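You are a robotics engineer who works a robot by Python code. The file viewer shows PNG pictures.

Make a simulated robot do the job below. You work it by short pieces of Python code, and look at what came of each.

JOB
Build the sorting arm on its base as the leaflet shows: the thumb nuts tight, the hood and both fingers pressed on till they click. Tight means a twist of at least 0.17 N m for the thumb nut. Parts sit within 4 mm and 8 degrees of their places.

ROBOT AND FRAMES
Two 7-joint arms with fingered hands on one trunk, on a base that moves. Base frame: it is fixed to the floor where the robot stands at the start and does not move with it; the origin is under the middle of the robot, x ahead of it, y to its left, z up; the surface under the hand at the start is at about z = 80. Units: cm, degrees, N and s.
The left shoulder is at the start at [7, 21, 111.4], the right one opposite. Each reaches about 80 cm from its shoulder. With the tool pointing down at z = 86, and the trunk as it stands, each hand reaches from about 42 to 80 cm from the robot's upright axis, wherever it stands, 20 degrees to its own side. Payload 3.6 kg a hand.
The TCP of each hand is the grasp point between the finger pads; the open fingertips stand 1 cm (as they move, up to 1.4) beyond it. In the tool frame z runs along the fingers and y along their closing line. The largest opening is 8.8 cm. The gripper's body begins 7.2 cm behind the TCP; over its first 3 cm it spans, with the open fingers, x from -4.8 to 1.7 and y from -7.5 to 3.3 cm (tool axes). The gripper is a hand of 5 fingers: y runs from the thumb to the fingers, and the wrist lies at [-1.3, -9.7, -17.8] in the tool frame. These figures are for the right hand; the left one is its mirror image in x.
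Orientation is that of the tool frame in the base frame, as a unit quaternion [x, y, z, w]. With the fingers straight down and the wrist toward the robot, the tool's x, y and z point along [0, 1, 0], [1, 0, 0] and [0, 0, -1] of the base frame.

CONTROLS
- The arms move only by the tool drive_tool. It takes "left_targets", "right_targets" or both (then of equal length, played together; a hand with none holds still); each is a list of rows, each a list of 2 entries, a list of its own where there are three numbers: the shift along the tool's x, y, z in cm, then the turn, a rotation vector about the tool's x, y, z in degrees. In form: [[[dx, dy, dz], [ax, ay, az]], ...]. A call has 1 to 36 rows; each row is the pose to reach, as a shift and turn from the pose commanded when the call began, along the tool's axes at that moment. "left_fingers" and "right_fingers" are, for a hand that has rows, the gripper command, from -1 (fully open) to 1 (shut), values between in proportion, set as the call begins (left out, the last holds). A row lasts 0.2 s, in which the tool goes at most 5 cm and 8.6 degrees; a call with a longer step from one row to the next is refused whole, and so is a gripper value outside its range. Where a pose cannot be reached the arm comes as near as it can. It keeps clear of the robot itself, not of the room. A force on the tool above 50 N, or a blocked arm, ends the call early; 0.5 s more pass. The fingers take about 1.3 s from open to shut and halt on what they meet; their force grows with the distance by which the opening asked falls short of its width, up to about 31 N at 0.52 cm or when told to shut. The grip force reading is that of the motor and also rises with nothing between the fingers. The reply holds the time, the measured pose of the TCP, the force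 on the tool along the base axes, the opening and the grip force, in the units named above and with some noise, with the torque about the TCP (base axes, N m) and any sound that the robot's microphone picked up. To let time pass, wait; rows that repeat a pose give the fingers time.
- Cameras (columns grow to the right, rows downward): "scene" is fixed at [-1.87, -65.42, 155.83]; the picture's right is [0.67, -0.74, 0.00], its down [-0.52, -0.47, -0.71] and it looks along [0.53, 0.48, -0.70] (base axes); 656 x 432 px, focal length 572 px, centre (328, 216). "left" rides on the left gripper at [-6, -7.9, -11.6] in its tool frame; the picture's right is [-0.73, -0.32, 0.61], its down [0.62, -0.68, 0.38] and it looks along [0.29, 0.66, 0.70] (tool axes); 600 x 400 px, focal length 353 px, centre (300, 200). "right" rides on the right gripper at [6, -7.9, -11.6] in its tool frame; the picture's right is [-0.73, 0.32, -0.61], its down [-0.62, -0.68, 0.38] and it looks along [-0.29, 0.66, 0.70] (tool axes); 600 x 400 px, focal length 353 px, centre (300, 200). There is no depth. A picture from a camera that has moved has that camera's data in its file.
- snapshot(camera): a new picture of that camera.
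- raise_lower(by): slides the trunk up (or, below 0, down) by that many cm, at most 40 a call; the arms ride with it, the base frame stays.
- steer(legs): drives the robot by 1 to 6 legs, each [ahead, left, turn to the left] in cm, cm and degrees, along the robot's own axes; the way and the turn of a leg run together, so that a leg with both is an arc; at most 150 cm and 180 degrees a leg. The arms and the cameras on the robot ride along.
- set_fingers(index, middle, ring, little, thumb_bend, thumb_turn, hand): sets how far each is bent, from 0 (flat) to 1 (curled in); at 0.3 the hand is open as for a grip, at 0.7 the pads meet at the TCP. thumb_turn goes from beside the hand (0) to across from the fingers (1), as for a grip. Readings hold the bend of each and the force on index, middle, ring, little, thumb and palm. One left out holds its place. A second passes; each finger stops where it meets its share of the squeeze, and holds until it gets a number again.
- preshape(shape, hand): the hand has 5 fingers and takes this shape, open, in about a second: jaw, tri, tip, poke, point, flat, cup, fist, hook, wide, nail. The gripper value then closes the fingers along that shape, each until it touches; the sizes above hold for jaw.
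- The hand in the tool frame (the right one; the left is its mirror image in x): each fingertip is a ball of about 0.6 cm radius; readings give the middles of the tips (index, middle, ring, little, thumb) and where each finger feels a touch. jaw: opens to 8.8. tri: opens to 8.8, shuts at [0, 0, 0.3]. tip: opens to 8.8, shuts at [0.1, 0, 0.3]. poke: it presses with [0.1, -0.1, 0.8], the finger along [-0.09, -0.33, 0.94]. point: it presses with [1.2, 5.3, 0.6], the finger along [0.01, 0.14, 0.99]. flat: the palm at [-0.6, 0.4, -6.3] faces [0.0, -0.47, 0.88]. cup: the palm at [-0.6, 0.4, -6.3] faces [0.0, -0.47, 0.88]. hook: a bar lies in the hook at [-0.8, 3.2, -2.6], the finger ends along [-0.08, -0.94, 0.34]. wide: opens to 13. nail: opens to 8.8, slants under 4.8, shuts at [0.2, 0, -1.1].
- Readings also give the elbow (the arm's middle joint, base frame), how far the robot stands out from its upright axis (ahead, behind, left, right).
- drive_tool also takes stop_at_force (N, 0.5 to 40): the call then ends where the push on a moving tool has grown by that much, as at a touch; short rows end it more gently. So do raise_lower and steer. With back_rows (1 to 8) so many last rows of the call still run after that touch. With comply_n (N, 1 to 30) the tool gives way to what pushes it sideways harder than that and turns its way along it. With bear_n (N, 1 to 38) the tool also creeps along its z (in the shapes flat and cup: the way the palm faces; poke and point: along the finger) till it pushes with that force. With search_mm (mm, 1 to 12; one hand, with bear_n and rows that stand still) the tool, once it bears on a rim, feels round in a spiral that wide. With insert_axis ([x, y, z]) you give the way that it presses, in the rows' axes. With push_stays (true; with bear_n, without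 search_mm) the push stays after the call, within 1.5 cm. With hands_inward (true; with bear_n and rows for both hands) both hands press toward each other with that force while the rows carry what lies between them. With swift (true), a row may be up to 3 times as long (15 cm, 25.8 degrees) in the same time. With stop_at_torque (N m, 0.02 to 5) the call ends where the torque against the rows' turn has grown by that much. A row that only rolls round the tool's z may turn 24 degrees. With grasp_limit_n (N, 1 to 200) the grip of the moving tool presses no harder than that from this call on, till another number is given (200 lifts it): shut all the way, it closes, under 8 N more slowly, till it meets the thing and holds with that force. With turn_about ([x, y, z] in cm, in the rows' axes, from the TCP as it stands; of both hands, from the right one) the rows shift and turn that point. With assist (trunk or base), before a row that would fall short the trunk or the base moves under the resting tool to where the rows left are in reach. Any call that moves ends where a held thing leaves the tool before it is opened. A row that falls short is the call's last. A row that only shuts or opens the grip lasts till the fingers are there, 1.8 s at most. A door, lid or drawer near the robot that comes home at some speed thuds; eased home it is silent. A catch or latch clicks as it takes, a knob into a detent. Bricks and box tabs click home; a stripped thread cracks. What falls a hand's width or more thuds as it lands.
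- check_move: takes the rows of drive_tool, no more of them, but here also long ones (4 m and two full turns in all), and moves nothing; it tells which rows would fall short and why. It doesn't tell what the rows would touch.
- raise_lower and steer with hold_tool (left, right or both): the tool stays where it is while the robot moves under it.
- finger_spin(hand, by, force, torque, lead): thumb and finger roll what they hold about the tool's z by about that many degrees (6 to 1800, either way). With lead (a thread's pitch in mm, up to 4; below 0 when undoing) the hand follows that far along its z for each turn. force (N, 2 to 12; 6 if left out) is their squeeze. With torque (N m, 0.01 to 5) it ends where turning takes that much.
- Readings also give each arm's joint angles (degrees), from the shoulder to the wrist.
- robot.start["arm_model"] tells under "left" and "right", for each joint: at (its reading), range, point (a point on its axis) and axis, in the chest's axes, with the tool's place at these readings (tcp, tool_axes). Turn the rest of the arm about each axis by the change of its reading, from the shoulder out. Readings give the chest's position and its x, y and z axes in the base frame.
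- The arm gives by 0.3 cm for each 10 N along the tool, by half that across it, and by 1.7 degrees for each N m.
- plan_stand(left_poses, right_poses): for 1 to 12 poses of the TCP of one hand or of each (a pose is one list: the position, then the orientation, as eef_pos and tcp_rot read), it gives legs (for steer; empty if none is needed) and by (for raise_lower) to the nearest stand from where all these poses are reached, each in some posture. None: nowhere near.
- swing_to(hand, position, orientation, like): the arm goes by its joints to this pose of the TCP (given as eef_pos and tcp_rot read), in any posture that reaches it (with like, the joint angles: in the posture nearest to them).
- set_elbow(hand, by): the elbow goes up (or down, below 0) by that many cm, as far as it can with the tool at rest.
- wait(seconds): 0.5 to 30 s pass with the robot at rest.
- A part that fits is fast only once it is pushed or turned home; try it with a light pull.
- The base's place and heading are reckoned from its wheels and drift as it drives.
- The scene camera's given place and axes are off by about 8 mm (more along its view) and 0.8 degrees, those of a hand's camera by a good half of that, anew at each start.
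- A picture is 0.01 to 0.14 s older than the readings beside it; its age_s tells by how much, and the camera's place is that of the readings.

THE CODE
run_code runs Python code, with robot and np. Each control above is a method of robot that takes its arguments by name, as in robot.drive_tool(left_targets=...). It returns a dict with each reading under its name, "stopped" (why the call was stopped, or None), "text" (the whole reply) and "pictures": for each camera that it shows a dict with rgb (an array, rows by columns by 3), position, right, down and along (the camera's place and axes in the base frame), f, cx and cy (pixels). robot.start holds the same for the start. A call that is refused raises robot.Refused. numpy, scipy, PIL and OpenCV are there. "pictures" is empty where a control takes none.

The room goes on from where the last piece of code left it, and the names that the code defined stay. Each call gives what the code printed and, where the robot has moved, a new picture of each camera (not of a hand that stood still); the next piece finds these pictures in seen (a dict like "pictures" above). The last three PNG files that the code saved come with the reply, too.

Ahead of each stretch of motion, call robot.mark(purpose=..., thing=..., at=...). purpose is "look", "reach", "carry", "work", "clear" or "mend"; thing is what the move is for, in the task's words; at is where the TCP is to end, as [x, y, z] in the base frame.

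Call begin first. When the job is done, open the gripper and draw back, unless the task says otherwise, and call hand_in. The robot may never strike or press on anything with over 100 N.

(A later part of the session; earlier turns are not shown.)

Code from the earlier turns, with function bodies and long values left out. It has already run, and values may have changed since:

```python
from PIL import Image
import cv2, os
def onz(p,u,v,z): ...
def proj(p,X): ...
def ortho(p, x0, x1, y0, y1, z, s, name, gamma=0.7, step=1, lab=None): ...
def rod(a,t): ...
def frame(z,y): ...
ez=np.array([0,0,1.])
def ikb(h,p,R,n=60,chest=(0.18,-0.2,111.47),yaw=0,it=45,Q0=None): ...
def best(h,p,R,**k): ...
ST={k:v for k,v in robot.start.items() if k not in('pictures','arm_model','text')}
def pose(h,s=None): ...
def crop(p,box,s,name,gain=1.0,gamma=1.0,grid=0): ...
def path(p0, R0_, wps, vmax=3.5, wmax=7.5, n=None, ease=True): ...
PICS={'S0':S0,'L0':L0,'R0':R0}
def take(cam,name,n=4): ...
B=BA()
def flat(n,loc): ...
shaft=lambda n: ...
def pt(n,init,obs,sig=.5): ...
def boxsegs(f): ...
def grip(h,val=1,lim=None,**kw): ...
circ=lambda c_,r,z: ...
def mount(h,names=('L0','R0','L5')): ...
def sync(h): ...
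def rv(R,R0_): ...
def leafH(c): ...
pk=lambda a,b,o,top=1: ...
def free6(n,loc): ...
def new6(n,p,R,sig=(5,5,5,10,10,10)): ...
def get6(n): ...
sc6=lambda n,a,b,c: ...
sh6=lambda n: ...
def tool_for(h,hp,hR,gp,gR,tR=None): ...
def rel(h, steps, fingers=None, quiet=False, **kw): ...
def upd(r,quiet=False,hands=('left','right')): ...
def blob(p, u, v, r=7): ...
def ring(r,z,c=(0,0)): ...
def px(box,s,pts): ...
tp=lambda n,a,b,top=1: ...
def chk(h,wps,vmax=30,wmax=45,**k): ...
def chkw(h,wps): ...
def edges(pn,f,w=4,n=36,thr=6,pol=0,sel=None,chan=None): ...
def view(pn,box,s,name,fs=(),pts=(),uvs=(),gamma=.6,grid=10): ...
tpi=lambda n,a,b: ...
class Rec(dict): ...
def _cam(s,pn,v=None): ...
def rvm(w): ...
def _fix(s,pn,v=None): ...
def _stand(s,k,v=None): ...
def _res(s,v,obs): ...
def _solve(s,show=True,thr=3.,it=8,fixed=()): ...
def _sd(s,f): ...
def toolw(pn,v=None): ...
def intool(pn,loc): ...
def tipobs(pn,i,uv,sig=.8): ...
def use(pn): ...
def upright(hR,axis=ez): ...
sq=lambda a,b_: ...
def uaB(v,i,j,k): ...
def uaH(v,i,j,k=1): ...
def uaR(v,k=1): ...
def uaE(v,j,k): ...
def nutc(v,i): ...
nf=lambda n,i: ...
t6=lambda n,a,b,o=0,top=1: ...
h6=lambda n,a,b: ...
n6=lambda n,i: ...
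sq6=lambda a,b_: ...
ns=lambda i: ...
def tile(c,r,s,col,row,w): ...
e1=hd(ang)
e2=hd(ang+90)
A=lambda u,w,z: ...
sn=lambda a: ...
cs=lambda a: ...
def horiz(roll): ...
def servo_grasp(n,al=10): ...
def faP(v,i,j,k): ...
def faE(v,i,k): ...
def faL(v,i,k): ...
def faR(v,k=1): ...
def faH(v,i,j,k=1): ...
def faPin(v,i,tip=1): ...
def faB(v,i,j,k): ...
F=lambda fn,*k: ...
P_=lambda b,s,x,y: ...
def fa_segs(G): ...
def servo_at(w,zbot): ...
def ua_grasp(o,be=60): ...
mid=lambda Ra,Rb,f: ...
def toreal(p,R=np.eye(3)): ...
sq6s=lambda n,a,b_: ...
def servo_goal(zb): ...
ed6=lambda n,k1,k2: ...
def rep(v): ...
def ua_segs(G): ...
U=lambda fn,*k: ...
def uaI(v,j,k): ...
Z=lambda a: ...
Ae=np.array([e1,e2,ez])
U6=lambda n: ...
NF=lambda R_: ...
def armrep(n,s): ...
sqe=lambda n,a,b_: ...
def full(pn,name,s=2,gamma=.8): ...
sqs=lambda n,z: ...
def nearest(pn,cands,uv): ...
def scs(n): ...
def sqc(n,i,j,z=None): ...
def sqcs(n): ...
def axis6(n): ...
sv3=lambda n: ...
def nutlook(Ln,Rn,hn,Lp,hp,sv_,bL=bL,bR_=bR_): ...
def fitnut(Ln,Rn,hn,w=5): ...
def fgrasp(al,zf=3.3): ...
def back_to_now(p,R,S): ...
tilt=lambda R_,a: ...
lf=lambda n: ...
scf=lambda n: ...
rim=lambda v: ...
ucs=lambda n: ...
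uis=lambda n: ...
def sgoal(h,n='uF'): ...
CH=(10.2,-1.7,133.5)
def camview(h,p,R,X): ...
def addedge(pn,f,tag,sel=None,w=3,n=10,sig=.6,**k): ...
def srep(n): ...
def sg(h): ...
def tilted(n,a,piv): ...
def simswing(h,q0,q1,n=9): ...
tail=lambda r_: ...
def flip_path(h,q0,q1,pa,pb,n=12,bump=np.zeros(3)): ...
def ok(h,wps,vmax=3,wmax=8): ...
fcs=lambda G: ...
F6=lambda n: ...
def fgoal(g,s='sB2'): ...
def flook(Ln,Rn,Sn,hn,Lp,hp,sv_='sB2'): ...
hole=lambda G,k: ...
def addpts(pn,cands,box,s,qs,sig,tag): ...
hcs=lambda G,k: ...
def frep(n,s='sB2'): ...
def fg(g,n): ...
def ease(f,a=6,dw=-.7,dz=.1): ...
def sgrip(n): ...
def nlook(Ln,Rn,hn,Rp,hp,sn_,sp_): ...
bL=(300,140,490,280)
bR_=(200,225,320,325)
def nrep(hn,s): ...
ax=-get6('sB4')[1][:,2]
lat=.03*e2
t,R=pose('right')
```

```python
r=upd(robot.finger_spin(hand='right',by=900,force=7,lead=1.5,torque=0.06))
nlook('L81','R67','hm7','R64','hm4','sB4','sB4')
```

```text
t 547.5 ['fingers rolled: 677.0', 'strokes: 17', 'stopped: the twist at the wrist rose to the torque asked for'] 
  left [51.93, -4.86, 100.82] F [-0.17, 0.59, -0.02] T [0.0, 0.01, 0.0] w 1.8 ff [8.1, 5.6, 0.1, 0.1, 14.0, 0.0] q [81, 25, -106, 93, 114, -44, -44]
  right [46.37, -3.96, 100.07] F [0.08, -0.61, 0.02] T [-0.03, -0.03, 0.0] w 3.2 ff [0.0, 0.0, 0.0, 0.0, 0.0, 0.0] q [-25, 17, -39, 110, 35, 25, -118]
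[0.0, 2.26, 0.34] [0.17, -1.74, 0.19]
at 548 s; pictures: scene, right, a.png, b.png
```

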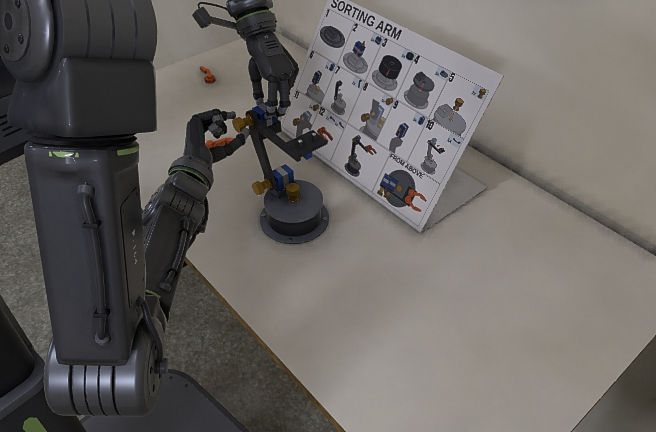

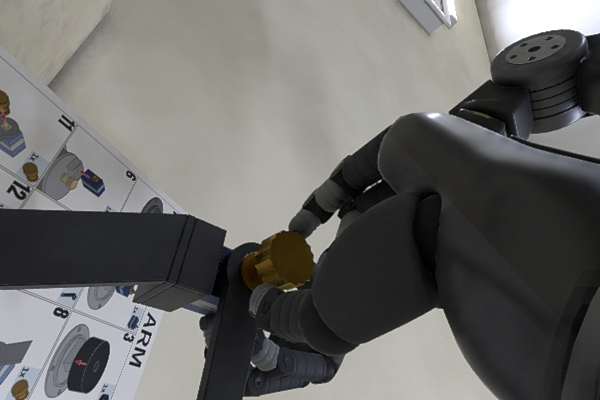

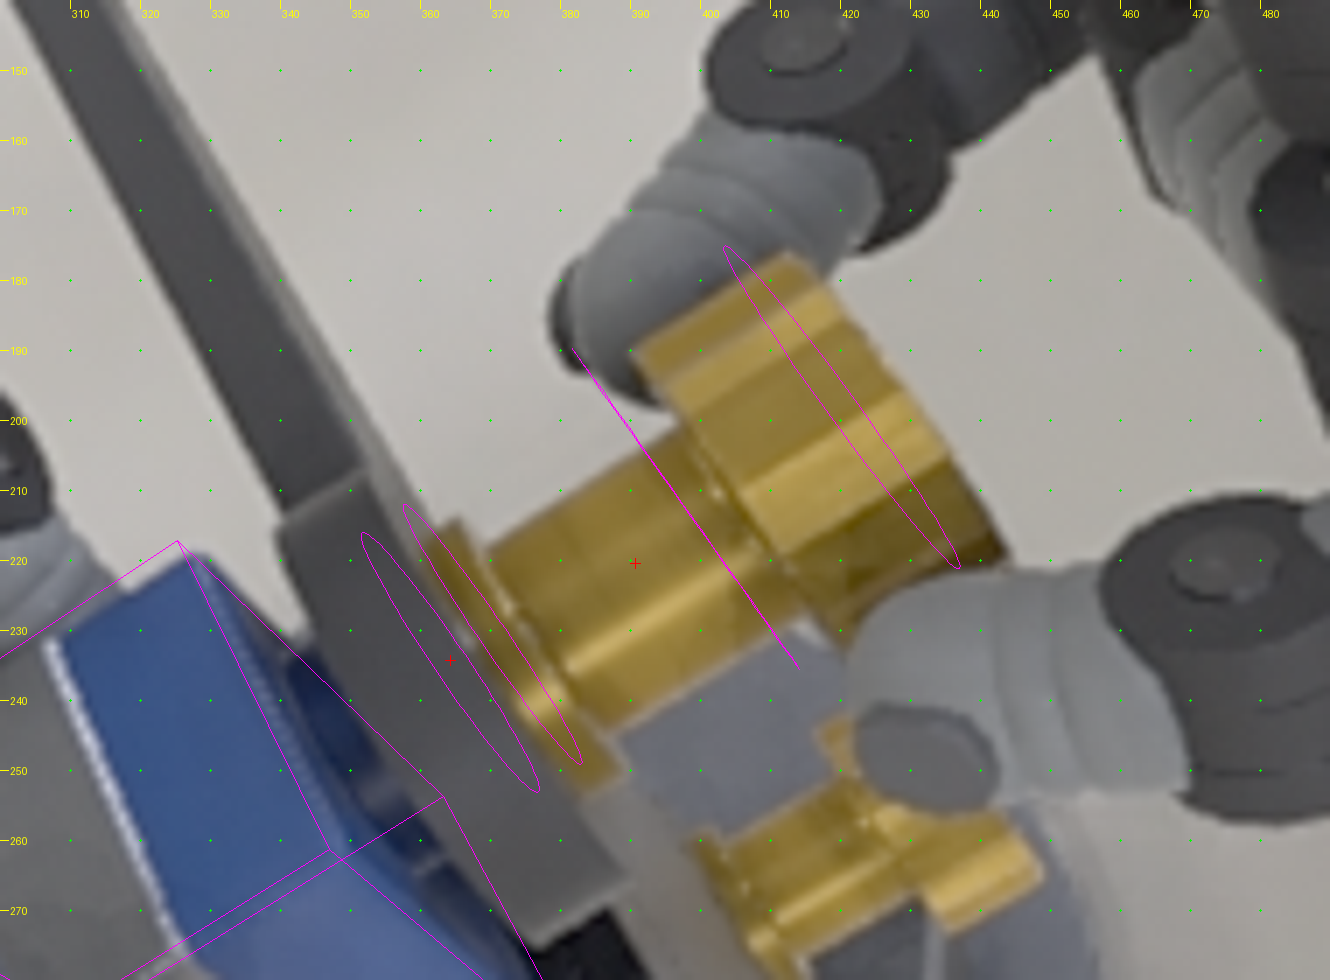

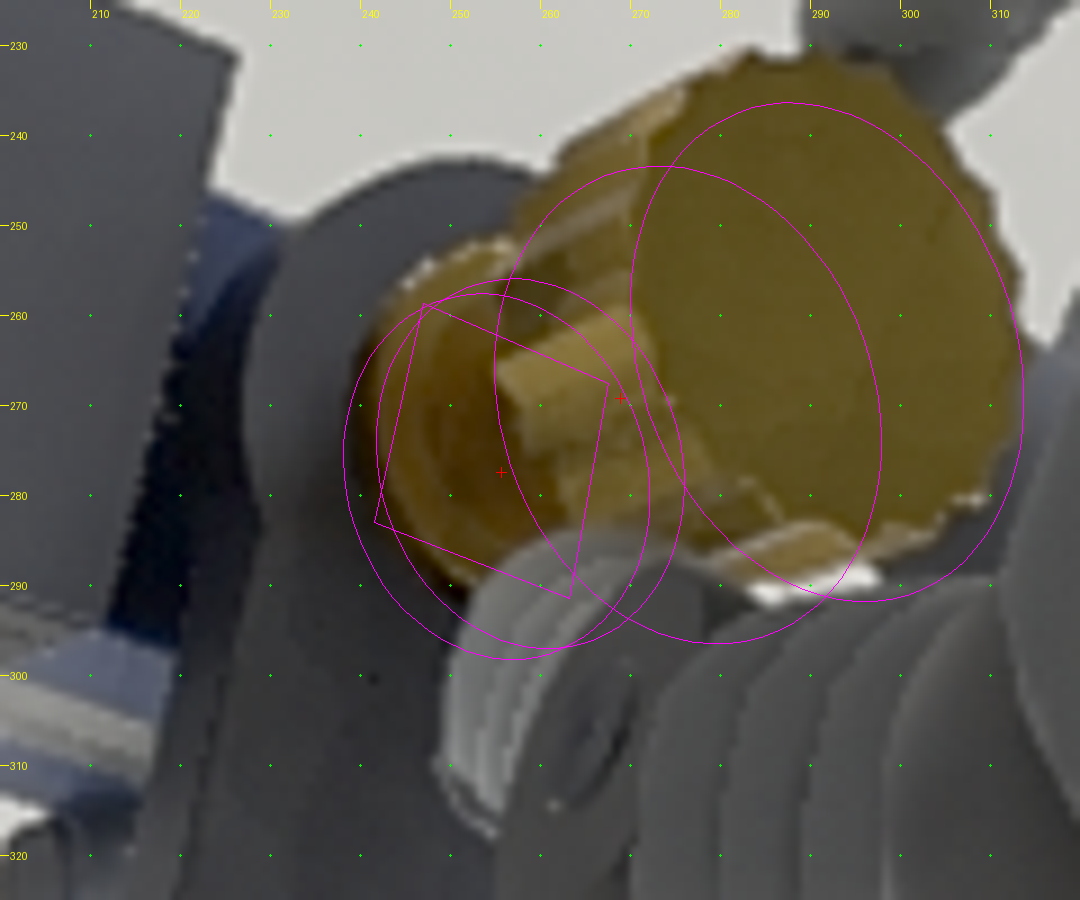

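```python
robot.mark(purpose='work',thing='thumb nut',at=ST['right_eef_pos'])
upd(robot.drive_tool(right_targets=[[[0,.17,-.12],[0,0,0]]]),quiet=True)
grip('right',1,lim=200)
rows=[[[0,0,0],[0,0,2.5*(i+1)]] for i in range(16)]
print(robot.check_move(right_targets=rows)['text'].split('\n')[0])
t0,R0_=pose('right')
r=upd(robot.drive_tool(right_targets=rows,stop_at_torque=0.21))
print('turned',Ae@rv(pose('right')[1],R0_),'torque',Ae@np.array(r['right_torque']),Ae@np.array(r['left_torque']))
take('left','L82');take('right','R68')
view('L82',(240,120,520,370),4.5,'a.png',fs=sv3('sB4'))
```

```text
t 549.6 [] 
  right [46.32, -3.92, 100.12] F [0.19, -1.11, 0.23] T [-0.02, 0.03, -0.01] w 1.46 ff [27.4, 0.0, 0.0, 0.0, 29.8, 0.1] q [-25, 17, -39, 110, 35, 25, -118]
  tips [[-0.02, 1.52, 0.27], [-0.66, -0.3, -4.57], [-2.12, -0.56, -5.12], [-3.03, -0.6, -5.61], [-0.02, -1.31, 0.22]] gf 31.8 {'right_touch': [[0.02, 1.28, 0.25], None, None, None, [0.04, -0.95, 0.19]]}
every row is in reach
t 554.3 ['stopped in row 14 (right hand): the torque grew by the amount asked; the commanded pose is now the measured one'] 
  left [51.77, -5.04, 100.9] F [-0.8, 0.6, 1.1] T [0.02, -0.01, 0.0] w 1.91 ff [8.7, 5.5, 0.0, 0.1, 14.8, 0.1] q [81, 25, -106, 93, 114, -44, -44]
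  right [46.3, -3.94, 100.03] F [0.2, -2.1, 0.2] T [-0.22, 0.07, -0.04] w 1.56 ff [28.3, 0.1, 0.0, 0.0, 29.5, 0.1] q [-16, 17, -49, 96, 35, 55, -90]
turned [32.35 -1.09  1.05] torque [-0.23  0.04 -0.04] [ 0.02 -0.01  0.  ]
at 554 s; pictures: scene, right, a.png
```

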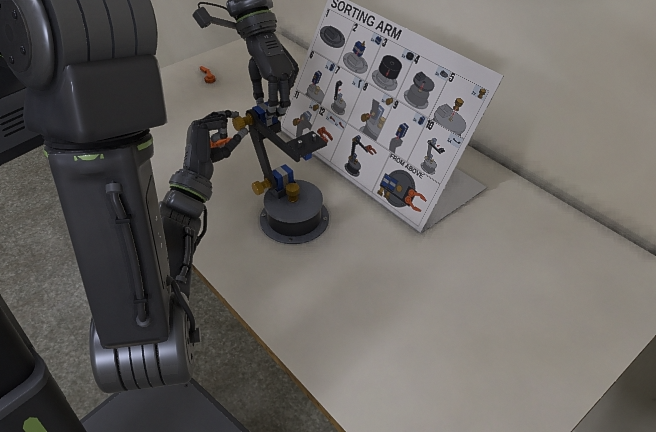

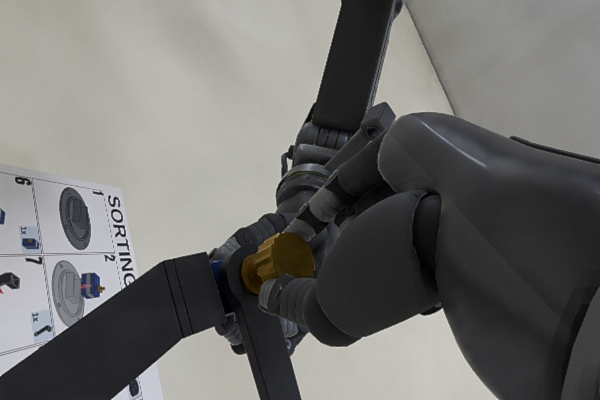

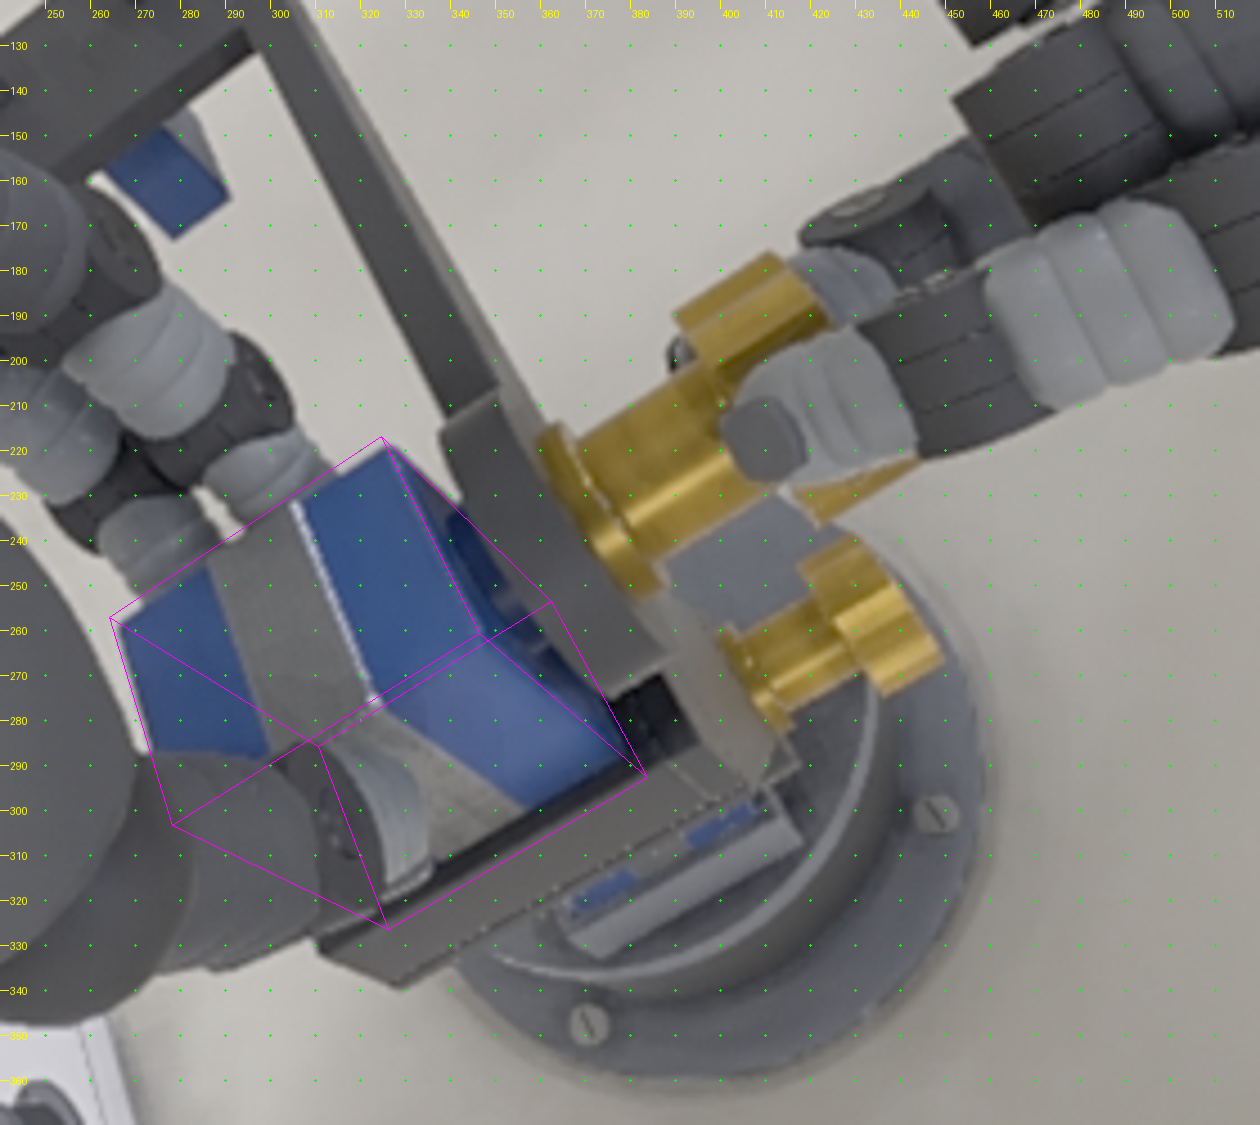

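```python
r=upd(robot.drive_tool(right_targets=[[[0,0,0],[0,0,1.5]],[[0,0,0],[0,0,3]]]),quiet=True)
print('torque',Ae@np.array(r['right_torque']),r['right_force'])
# rectified leaflet panels
BL,BR=B.v['lfBL'],B.v['lfBRc'];exl=(B.v['lfBR']-BL);Wl=np.linalg.norm(exl);exl/=Wl
upv=(B.v['lfBR']-B.v['lfBRc']);print(upv,Wl)
n_h=np.cross(ez,exl);ang=np.radians(60);eyl=np.cos(ang)*n_h+np.sin(ang)*ez
def leaf(pn,x0,x1,y0,y1,s=40):
    c=B.cam(pn);xx,yy=np.meshgrid(x0+(np.arange(int((x1-x0)*s))+.5)/s,y1-(np.arange(int((y1-y0)*s))+.5)/s)
    uv=proj(c,BL+xx[...,None]*exl+yy[...,None]*eyl)
    return Image.fromarray((255*(np.clip(cv2.remap(c['rgb'].astype(np.float32),(uv[...,0]-.5).astype(np.float32),(uv[...,1]-.5).astype(np.float32),cv2.INTER_CUBIC),0,255)/255)**.8).astype(np.uint8))
leaf('R45',28,42,-1,12,70).save('a.png');leaf('R51',0,22,-1,11,55).save('b.png')
o=Image.new('RGB',(1300,1000))
for k,(pn,X) in enumerate([('L55',(55.5,17,80.8)),('L61',(55.5,17,80.8)),('L24',(72,39,80.8)),('L37',(55.5,17,80.8))]):
    im=ortho(B.cam(pn),X[0]-5,X[0]+6,X[1]-6,X[1]+6,80.8,45,None);o.paste(im,((k%2)*650,(k//2)*500))
o.save('c.png')
```

```text
torque [-0.31  0.03 -0.01] [0.9, -2.3, -0.2]
[0.44 0.91 0.72] 40.15364338680747
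at 555 s; pictures: scene, a.png, b.png, c.png
```

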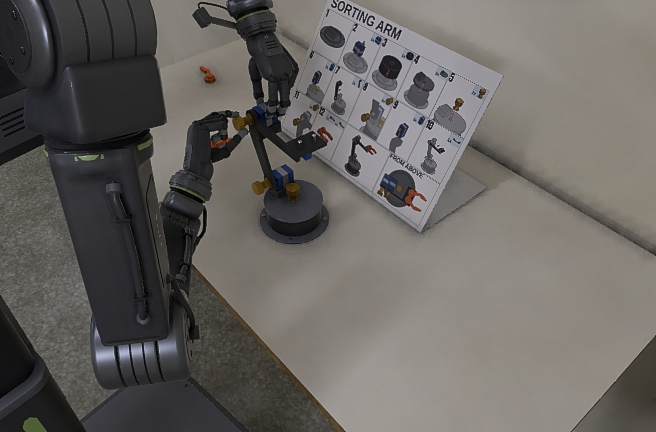

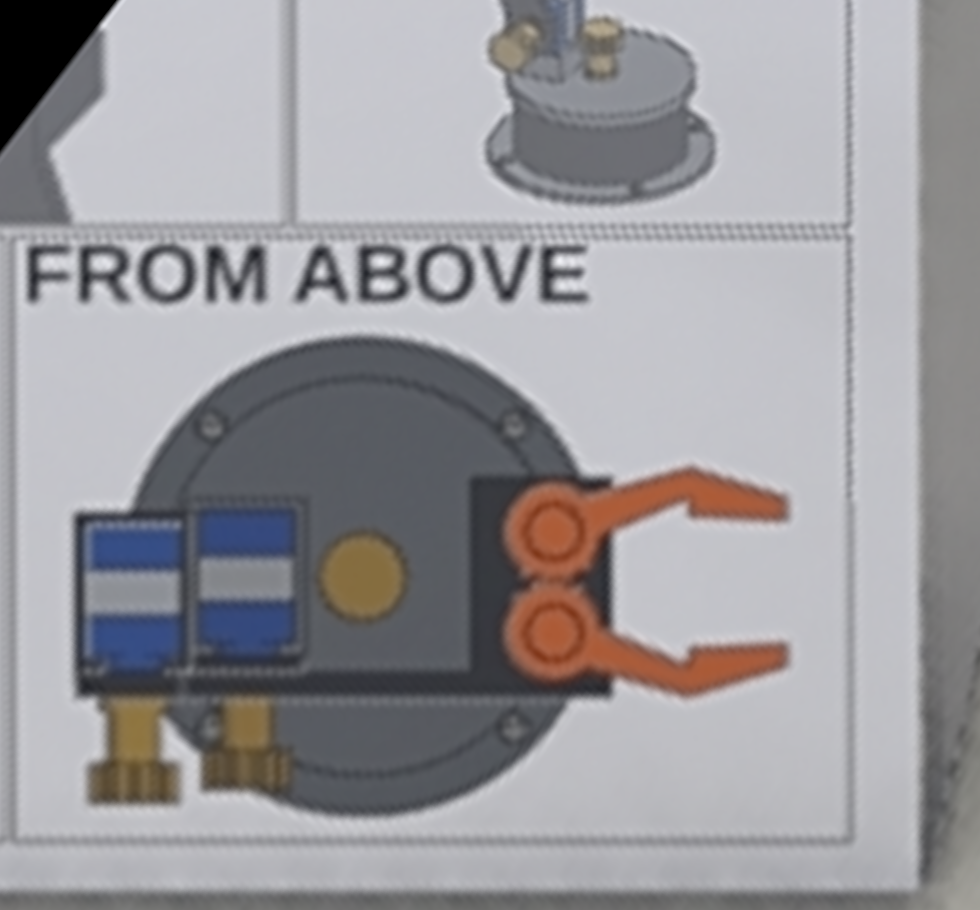

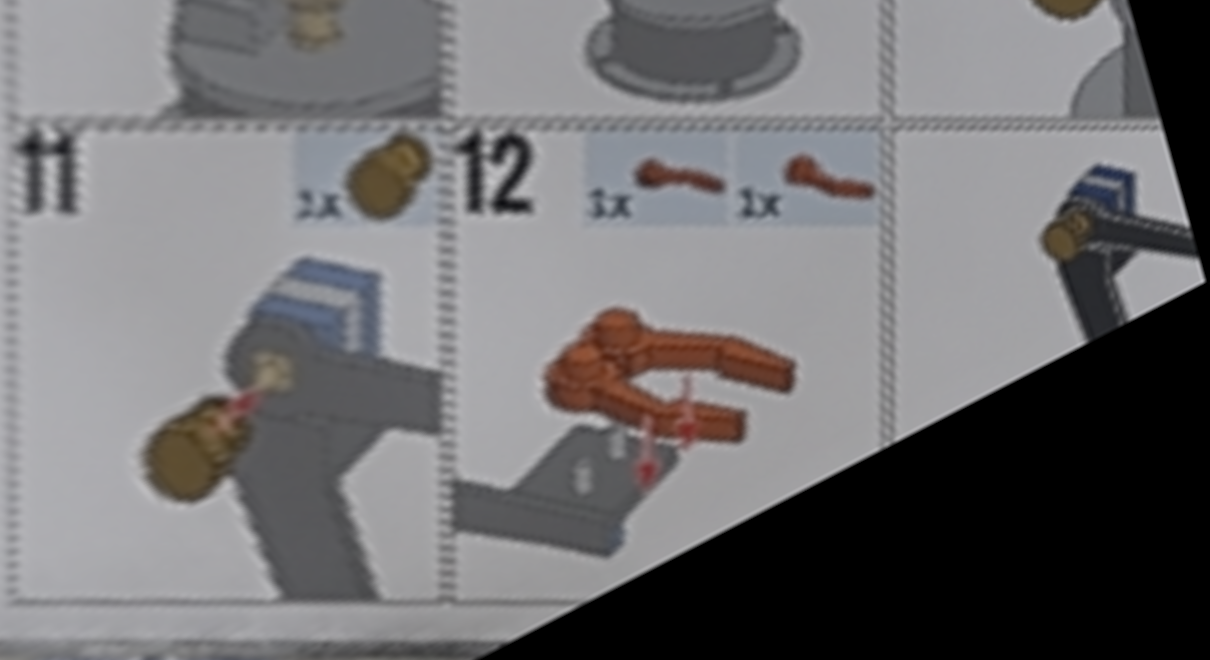

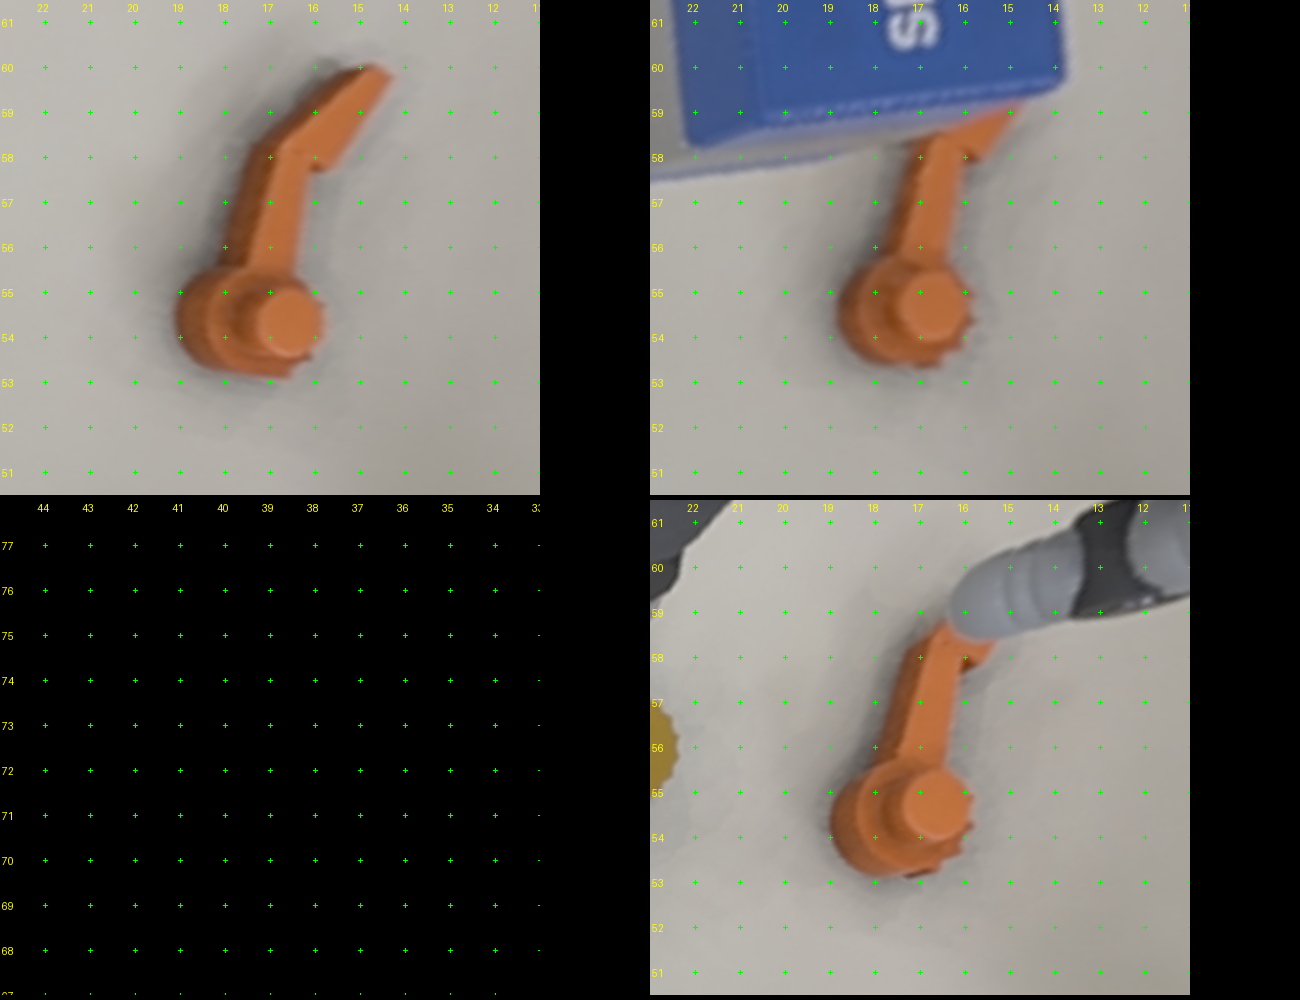

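```python
def propR(head,a,roll=0):
    d=rod(ez,np.radians(head))@e1
    R_=frame(cs(a)*d+sn(a)*ez,sn(a)*d-cs(a)*ez);return R_@rod([0,0,1],np.radians(roll))
for head in (0,30,60,90):
    for a in (30,42,55):
        R_=propR(head,a);s=''
        for u in (-1.3,1.5):
            p=A(u,-5.2,100)-R_@[.1,-.1,.8];o=ikb('right',p,R_,chest=CH,n=80)
            s+=' %3.0f %s'%(o[0][0],o[0][1].round().astype(int).tolist()) if o else ' -'
        print(head,a,s,'wrist',(p+R_@[-1.3,-9.7,-17.8]).round())
print(ST['right_joint angles'])
```

```text
0 30   31 [-24, 18, -37, 113, 92, 48, 93]  33 [-21, 16, -34, 111, 95, 44, 91] wrist [ 31. -12.  99.]
0 42   35 [-24, 12, -32, 102, -116, -46, -64]  35 [-19, 13, -33, 100, -110, -46, -66] wrist [ 32. -12.  95.]
0 55   28 [-22, 6, -26, 89, 39, 53, 138]  29 [-17, 6, -27, 87, 42, 52, 137] wrist [ 34. -12.  90.]
30 30   28 [-35, 13, -9, 116, 120, -9, 64]  31 [-30, 17, -12, 113, 123, -5, 65] wrist [ 32. -23.  99.]
30 42   39 [-19, 37, -39, 105, -125, -35, -36]  41 [-10, 40, -45, 103, -116, -37, -39] wrist [ 33. -23.  95.]
30 55   28 [-9, 35, -48, 92, -134, -53, -26]  29 [-5, 35, -49, 89, -132, -52, -25] wrist [ 34. -22.  90.]
60 30   37 [-26, 23, -2, 107, 111, -44, 82]  40 [-20, 28, -7, 104, 116, -40, 81] wrist [ 38. -32.  99.]
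60 42   38 [-20, 31, -15, 97, -33, 43, -128]  40 [-14, 35, -21, 93, -26, 41, -131] wrist [ 38. -31.  95.]
60 55   25 [-12, 31, -26, 85, -12, 56, -147]  25 [-7, 32, -28, 81, -9, 56, -146] wrist [ 40. -30.  90.]
90 30   30 [36, 60, -86, 89, -1, 51, -139]  27 [41, 58, -89, 84, 0, 54, -138] wrist [ 48. -37.  99.]
90 42   17 [25, 53, -73, 79, -1, 64, -141]  14 [32, 50, -79, 73, 2, 67, -141] wrist [ 48. -36.  95.]
90 55    3 [21, 43, -67, 67, 0, 78, -143] - wrist [ 48. -34.  90.]
[-15.0, 16.0, -49.1, 94.7, 34.6, 57.2, -87.9]
at 555 s; pictures: none, as the robot has not moved
```

```python
B.par('og',[1.2,1.0,.75,1.75],.3);B.par('oa',[3.6,1.68,3.55,.43,6.2,.29,.9,.9],.25)
B.par('g1',[54.4,17.3,-31],np.array([1,1,8.]));B.par('g2',[72,39,180],np.array([3,3,90.]))
def oR(v,i): a=v['og'];return [ring(a[0],0),ring(a[0],a[1]),ring(a[2],a[1]),ring(a[2],a[3])][i]
def oP(v,i,m,k=1): a=v['oa'];x,y=[(a[0],a[1]),(a[2],a[3]),(a[4],a[5]),(a[4],a[6])][i];return [x,m*y,a[7]*k]
def oK(v): return [0,0,v['og'][3]]
def o_segs(G,m): return [G(oR,i) for i in range(4)]+[lambda v,k=k:np.array([G(oP,i,m,k)(v) for i in(1,2,3,0)]) for k in(0,1)]
GF=lambda n:(lambda fn,*k:flat(n,lambda v:fn(v,*k)))
bg1=(335,100,435,165);bg2=(20,55,70,140)
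view('L55',bg1,12,'a.png',fs=o_segs(GF('g1'),1))
c=proj(B.cam('L37'),[56,16.5,81]).round();bg3=(int(c[0])-60,int(c[1])-45,int(c[0])+60,int(c[1])+45)
view('L37',bg3,9,'b.png',fs=o_segs(GF('g1'),1))
bg2=(20,55,135,145);view('R51',bg2,10,'c.png',fs=o_segs(GF('g1'),1))
for pn in PICS:
    if pn=='_': continue
    c=B.cam(pn);X=np.array([72,39,81.]);z=(X-c['position'])@c['along'];uv=proj(c,X)
    if z>0 and 10<uv[0]<590 and 10<uv[1]<390:
        patch=c['rgb'][int(uv[1])-9:int(uv[1])+9,int(uv[0])-9:int(uv[0])+9];n_=((patch[...,0]-patch[...,2])>50).sum()
        if n_>8 and pn[0]!='S': print(pn,uv.round(),round(z),n_,end=' | ')
```

```text
L0 [178. 363.] 67 183 | R20 [427.  39.] 57 172 | R29 [474. 128.] 56 47 | R30 [454. 118.] 56 50 | R31 [446. 116.] 56 43 | R32 [446. 116.] 56 44 | R33 [446. 117.] 56 43 | R34 [446. 116.] 56 43 | R35 [446. 116.] 56 43 | R36 [446. 116.] 56 43 | R37 [446. 116.] 56 48 | R38 [446. 116.] 56 43 | R39 [446. 116.] 56 43 | R40 [446. 116.] 56 48 | R41 [446. 117.] 56 41 | R42 [446. 116.] 56 42 | R51 [116. 127.] 67 127 | R52 [116. 127.] 67 128 | R53 [116. 127.] 67 128 | R54 [30. 33.] 56 185 |
at 555 s; pictures: a.png, b.png, c.png
```

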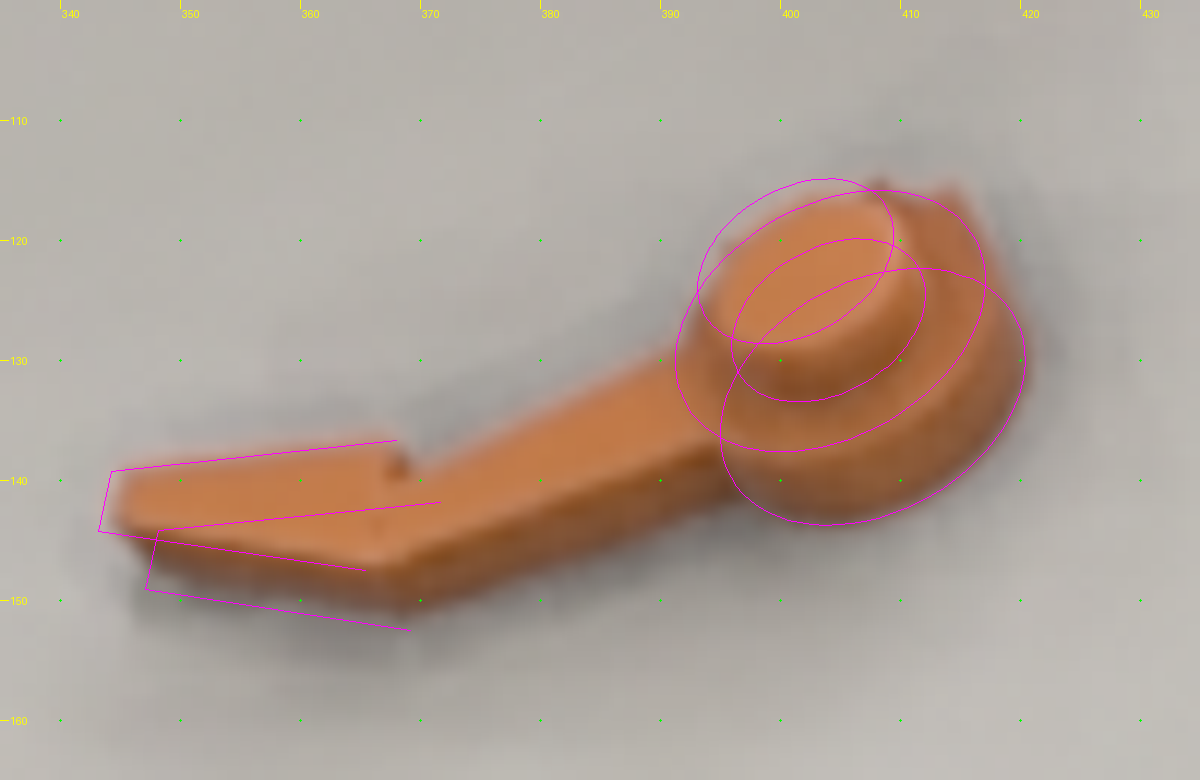

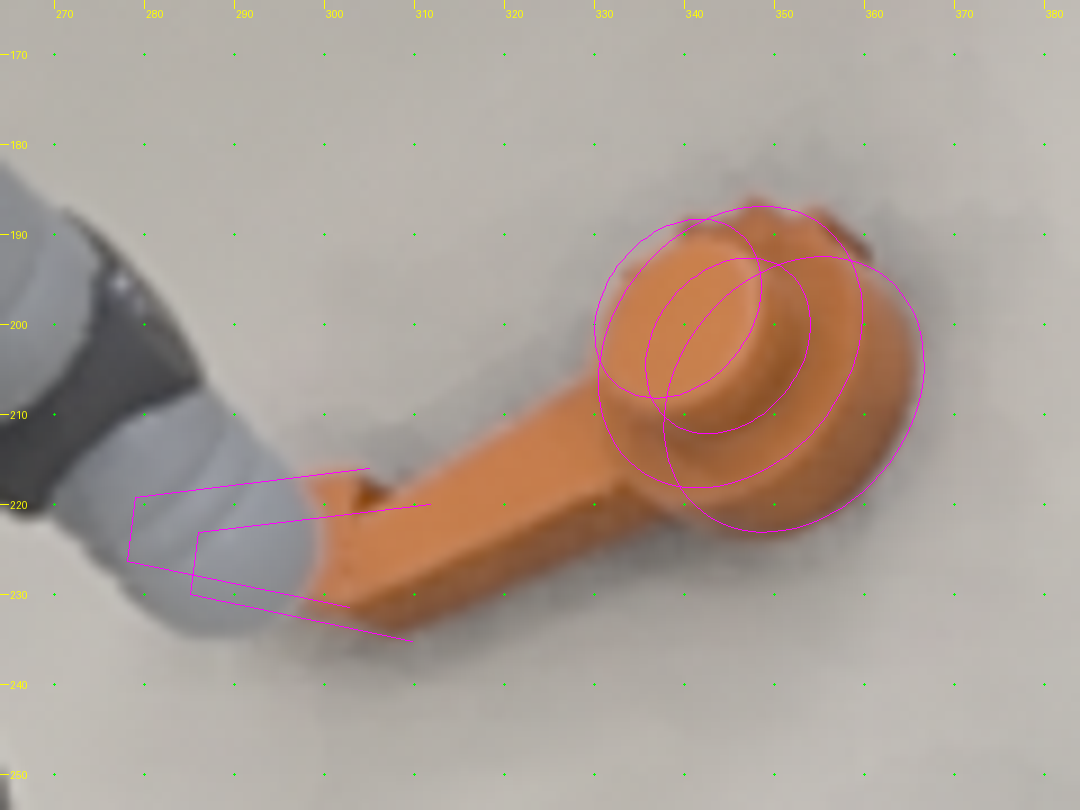

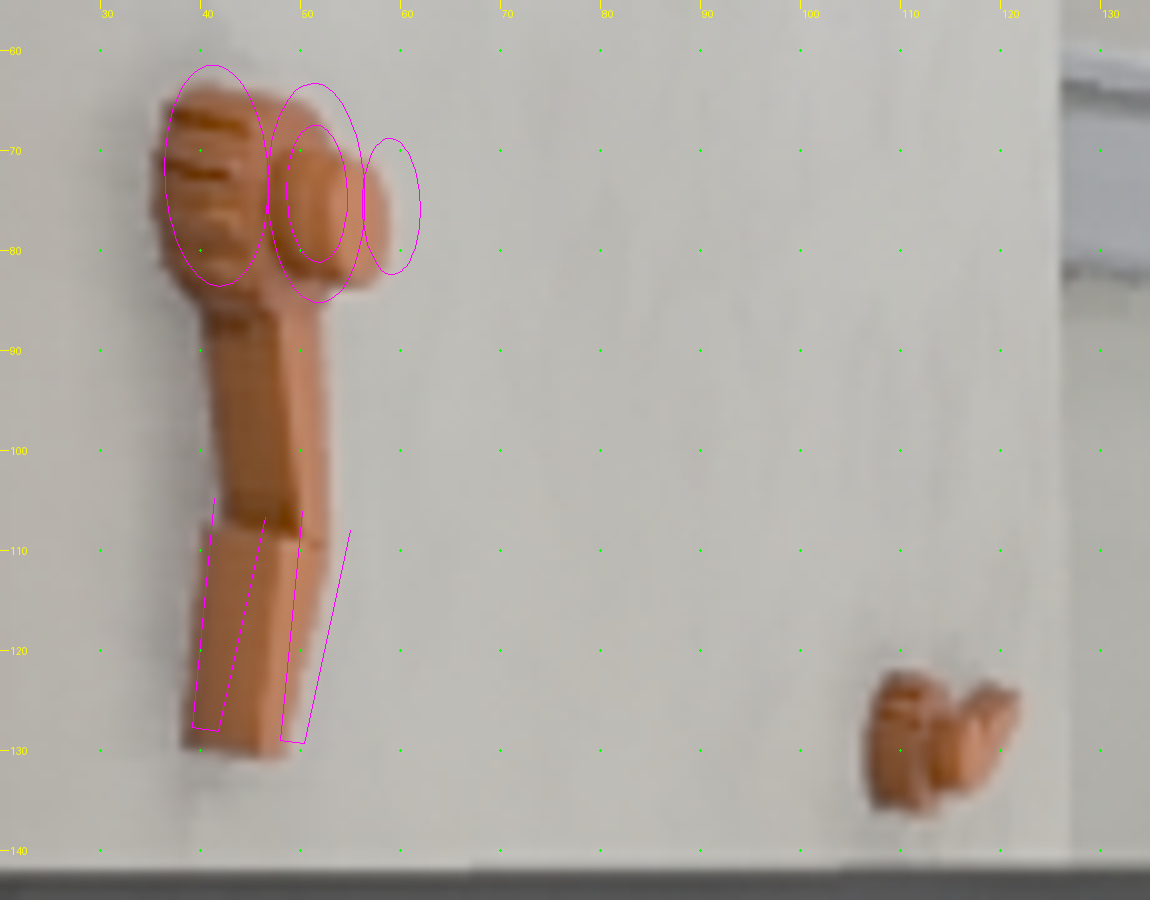

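```python
import inspect
take('scene','S28');take('left','L83');take('right','R69')
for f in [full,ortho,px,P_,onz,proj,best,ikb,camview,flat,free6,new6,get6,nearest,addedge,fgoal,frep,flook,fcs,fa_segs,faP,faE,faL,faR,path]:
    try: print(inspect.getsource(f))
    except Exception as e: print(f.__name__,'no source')
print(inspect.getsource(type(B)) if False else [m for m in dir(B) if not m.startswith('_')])
for n in ['S28','L83','R69']: crop(PICS[n],(0,0,PICS[n]['rgb'].shape[1],PICS[n]['rgb'].shape[0]),2,n+'.png',gamma=.7,grid=50)
```

```text
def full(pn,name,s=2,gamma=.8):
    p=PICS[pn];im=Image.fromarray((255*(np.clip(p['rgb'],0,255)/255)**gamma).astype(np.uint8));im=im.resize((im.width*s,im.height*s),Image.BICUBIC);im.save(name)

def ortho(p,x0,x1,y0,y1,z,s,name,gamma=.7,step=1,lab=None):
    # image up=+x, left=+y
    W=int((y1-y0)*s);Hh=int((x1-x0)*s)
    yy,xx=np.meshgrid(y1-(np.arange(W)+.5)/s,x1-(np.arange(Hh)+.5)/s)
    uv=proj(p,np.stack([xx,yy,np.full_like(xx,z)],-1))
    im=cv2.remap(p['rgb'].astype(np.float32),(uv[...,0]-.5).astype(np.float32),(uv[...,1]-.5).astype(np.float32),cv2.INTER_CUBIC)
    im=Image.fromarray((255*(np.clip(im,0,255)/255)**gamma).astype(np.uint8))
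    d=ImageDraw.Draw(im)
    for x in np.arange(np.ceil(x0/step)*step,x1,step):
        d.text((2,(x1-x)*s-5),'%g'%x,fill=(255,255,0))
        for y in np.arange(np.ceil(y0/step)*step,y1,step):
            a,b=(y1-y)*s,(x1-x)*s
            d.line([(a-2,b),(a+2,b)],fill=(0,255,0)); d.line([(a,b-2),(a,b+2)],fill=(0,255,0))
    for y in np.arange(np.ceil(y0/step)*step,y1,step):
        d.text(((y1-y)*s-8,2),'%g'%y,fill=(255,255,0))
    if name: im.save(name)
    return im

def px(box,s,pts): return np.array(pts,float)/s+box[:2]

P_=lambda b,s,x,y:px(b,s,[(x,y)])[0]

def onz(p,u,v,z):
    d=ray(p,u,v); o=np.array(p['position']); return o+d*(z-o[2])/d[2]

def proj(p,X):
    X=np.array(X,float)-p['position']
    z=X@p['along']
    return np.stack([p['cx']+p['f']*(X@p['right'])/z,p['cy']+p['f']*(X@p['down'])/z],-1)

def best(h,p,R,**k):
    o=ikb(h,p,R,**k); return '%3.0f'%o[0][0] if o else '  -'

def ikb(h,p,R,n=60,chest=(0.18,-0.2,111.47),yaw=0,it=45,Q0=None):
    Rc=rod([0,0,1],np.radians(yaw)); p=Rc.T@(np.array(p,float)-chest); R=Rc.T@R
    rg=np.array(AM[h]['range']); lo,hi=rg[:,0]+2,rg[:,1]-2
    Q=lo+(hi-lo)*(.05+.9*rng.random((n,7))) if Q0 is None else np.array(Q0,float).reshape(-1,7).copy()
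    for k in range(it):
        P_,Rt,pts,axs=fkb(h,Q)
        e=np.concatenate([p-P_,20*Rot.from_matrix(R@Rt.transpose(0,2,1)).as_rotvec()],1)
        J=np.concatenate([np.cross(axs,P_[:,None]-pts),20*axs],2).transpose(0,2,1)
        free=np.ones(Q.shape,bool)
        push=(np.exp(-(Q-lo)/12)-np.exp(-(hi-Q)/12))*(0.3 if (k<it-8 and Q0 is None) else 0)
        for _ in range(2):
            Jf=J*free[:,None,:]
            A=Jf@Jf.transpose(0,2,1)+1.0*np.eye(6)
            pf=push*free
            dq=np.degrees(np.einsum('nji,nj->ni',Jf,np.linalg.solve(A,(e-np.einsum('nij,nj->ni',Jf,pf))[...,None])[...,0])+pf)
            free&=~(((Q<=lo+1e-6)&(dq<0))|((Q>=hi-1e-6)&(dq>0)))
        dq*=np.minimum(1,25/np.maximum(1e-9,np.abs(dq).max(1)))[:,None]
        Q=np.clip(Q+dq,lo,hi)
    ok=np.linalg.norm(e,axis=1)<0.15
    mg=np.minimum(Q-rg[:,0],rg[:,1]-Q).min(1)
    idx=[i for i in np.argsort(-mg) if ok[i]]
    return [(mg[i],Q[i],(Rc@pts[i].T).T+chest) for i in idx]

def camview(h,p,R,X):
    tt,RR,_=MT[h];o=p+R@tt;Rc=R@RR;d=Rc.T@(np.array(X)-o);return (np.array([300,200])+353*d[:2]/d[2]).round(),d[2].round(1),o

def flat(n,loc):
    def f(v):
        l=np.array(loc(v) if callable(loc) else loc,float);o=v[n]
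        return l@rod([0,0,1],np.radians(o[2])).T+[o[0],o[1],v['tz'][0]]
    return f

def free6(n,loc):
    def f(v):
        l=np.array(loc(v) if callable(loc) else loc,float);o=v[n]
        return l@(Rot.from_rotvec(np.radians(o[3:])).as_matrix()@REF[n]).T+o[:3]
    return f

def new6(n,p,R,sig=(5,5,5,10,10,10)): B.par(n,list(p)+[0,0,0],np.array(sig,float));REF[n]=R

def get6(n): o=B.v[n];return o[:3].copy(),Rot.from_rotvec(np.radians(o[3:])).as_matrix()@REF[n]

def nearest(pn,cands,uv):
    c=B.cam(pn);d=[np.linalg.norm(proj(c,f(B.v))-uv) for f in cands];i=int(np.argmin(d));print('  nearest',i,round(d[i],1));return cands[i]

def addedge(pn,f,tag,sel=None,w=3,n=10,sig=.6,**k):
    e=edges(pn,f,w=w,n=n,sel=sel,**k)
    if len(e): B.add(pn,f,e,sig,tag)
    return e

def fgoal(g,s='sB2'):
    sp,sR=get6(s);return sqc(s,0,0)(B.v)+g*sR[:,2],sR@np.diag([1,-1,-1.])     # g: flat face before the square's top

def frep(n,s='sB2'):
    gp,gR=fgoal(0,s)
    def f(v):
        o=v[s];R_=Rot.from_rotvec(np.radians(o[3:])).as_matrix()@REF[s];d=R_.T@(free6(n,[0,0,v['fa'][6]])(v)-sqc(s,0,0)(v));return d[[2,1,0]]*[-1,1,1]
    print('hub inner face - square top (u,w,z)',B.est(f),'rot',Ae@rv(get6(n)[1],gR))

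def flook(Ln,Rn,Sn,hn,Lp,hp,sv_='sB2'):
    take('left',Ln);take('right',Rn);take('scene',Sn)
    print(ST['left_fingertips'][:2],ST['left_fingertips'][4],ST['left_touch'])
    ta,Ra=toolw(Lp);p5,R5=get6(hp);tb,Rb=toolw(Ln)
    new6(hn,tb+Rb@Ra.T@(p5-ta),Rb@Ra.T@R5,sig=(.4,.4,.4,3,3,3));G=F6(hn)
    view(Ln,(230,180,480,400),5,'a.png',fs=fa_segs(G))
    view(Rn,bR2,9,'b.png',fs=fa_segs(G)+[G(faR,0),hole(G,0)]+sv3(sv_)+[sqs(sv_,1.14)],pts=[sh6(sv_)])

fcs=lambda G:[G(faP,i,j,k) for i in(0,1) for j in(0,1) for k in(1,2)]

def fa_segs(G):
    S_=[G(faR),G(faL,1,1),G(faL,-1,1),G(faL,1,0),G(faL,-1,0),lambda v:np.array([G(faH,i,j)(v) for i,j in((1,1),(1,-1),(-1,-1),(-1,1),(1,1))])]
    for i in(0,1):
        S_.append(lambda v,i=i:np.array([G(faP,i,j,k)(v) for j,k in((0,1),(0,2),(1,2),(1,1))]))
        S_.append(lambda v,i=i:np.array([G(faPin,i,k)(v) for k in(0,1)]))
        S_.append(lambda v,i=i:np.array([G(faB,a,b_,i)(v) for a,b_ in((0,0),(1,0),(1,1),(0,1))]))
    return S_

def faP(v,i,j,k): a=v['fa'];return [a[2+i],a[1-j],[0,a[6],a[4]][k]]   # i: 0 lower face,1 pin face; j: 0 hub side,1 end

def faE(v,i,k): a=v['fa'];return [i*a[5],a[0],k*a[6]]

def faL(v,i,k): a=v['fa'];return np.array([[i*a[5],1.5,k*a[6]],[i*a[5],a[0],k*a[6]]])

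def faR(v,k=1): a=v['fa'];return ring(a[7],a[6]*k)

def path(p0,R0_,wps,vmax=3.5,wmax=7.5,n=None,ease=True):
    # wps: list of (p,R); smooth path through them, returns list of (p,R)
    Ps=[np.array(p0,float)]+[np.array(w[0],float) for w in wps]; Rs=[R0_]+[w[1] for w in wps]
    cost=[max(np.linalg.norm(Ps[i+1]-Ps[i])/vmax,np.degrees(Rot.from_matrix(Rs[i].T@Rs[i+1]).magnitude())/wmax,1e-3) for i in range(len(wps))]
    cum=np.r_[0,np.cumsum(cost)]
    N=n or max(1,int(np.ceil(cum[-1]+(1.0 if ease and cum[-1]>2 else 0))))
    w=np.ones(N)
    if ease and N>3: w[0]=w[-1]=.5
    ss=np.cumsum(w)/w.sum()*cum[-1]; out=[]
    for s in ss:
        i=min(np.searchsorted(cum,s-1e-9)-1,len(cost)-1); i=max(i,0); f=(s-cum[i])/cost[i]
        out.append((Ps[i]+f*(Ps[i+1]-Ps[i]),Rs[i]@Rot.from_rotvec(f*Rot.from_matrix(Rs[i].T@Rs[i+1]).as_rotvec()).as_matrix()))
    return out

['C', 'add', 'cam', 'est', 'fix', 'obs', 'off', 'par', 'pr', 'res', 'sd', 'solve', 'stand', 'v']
at 555 s; pictures: S28.png, L83.png, R69.png
```

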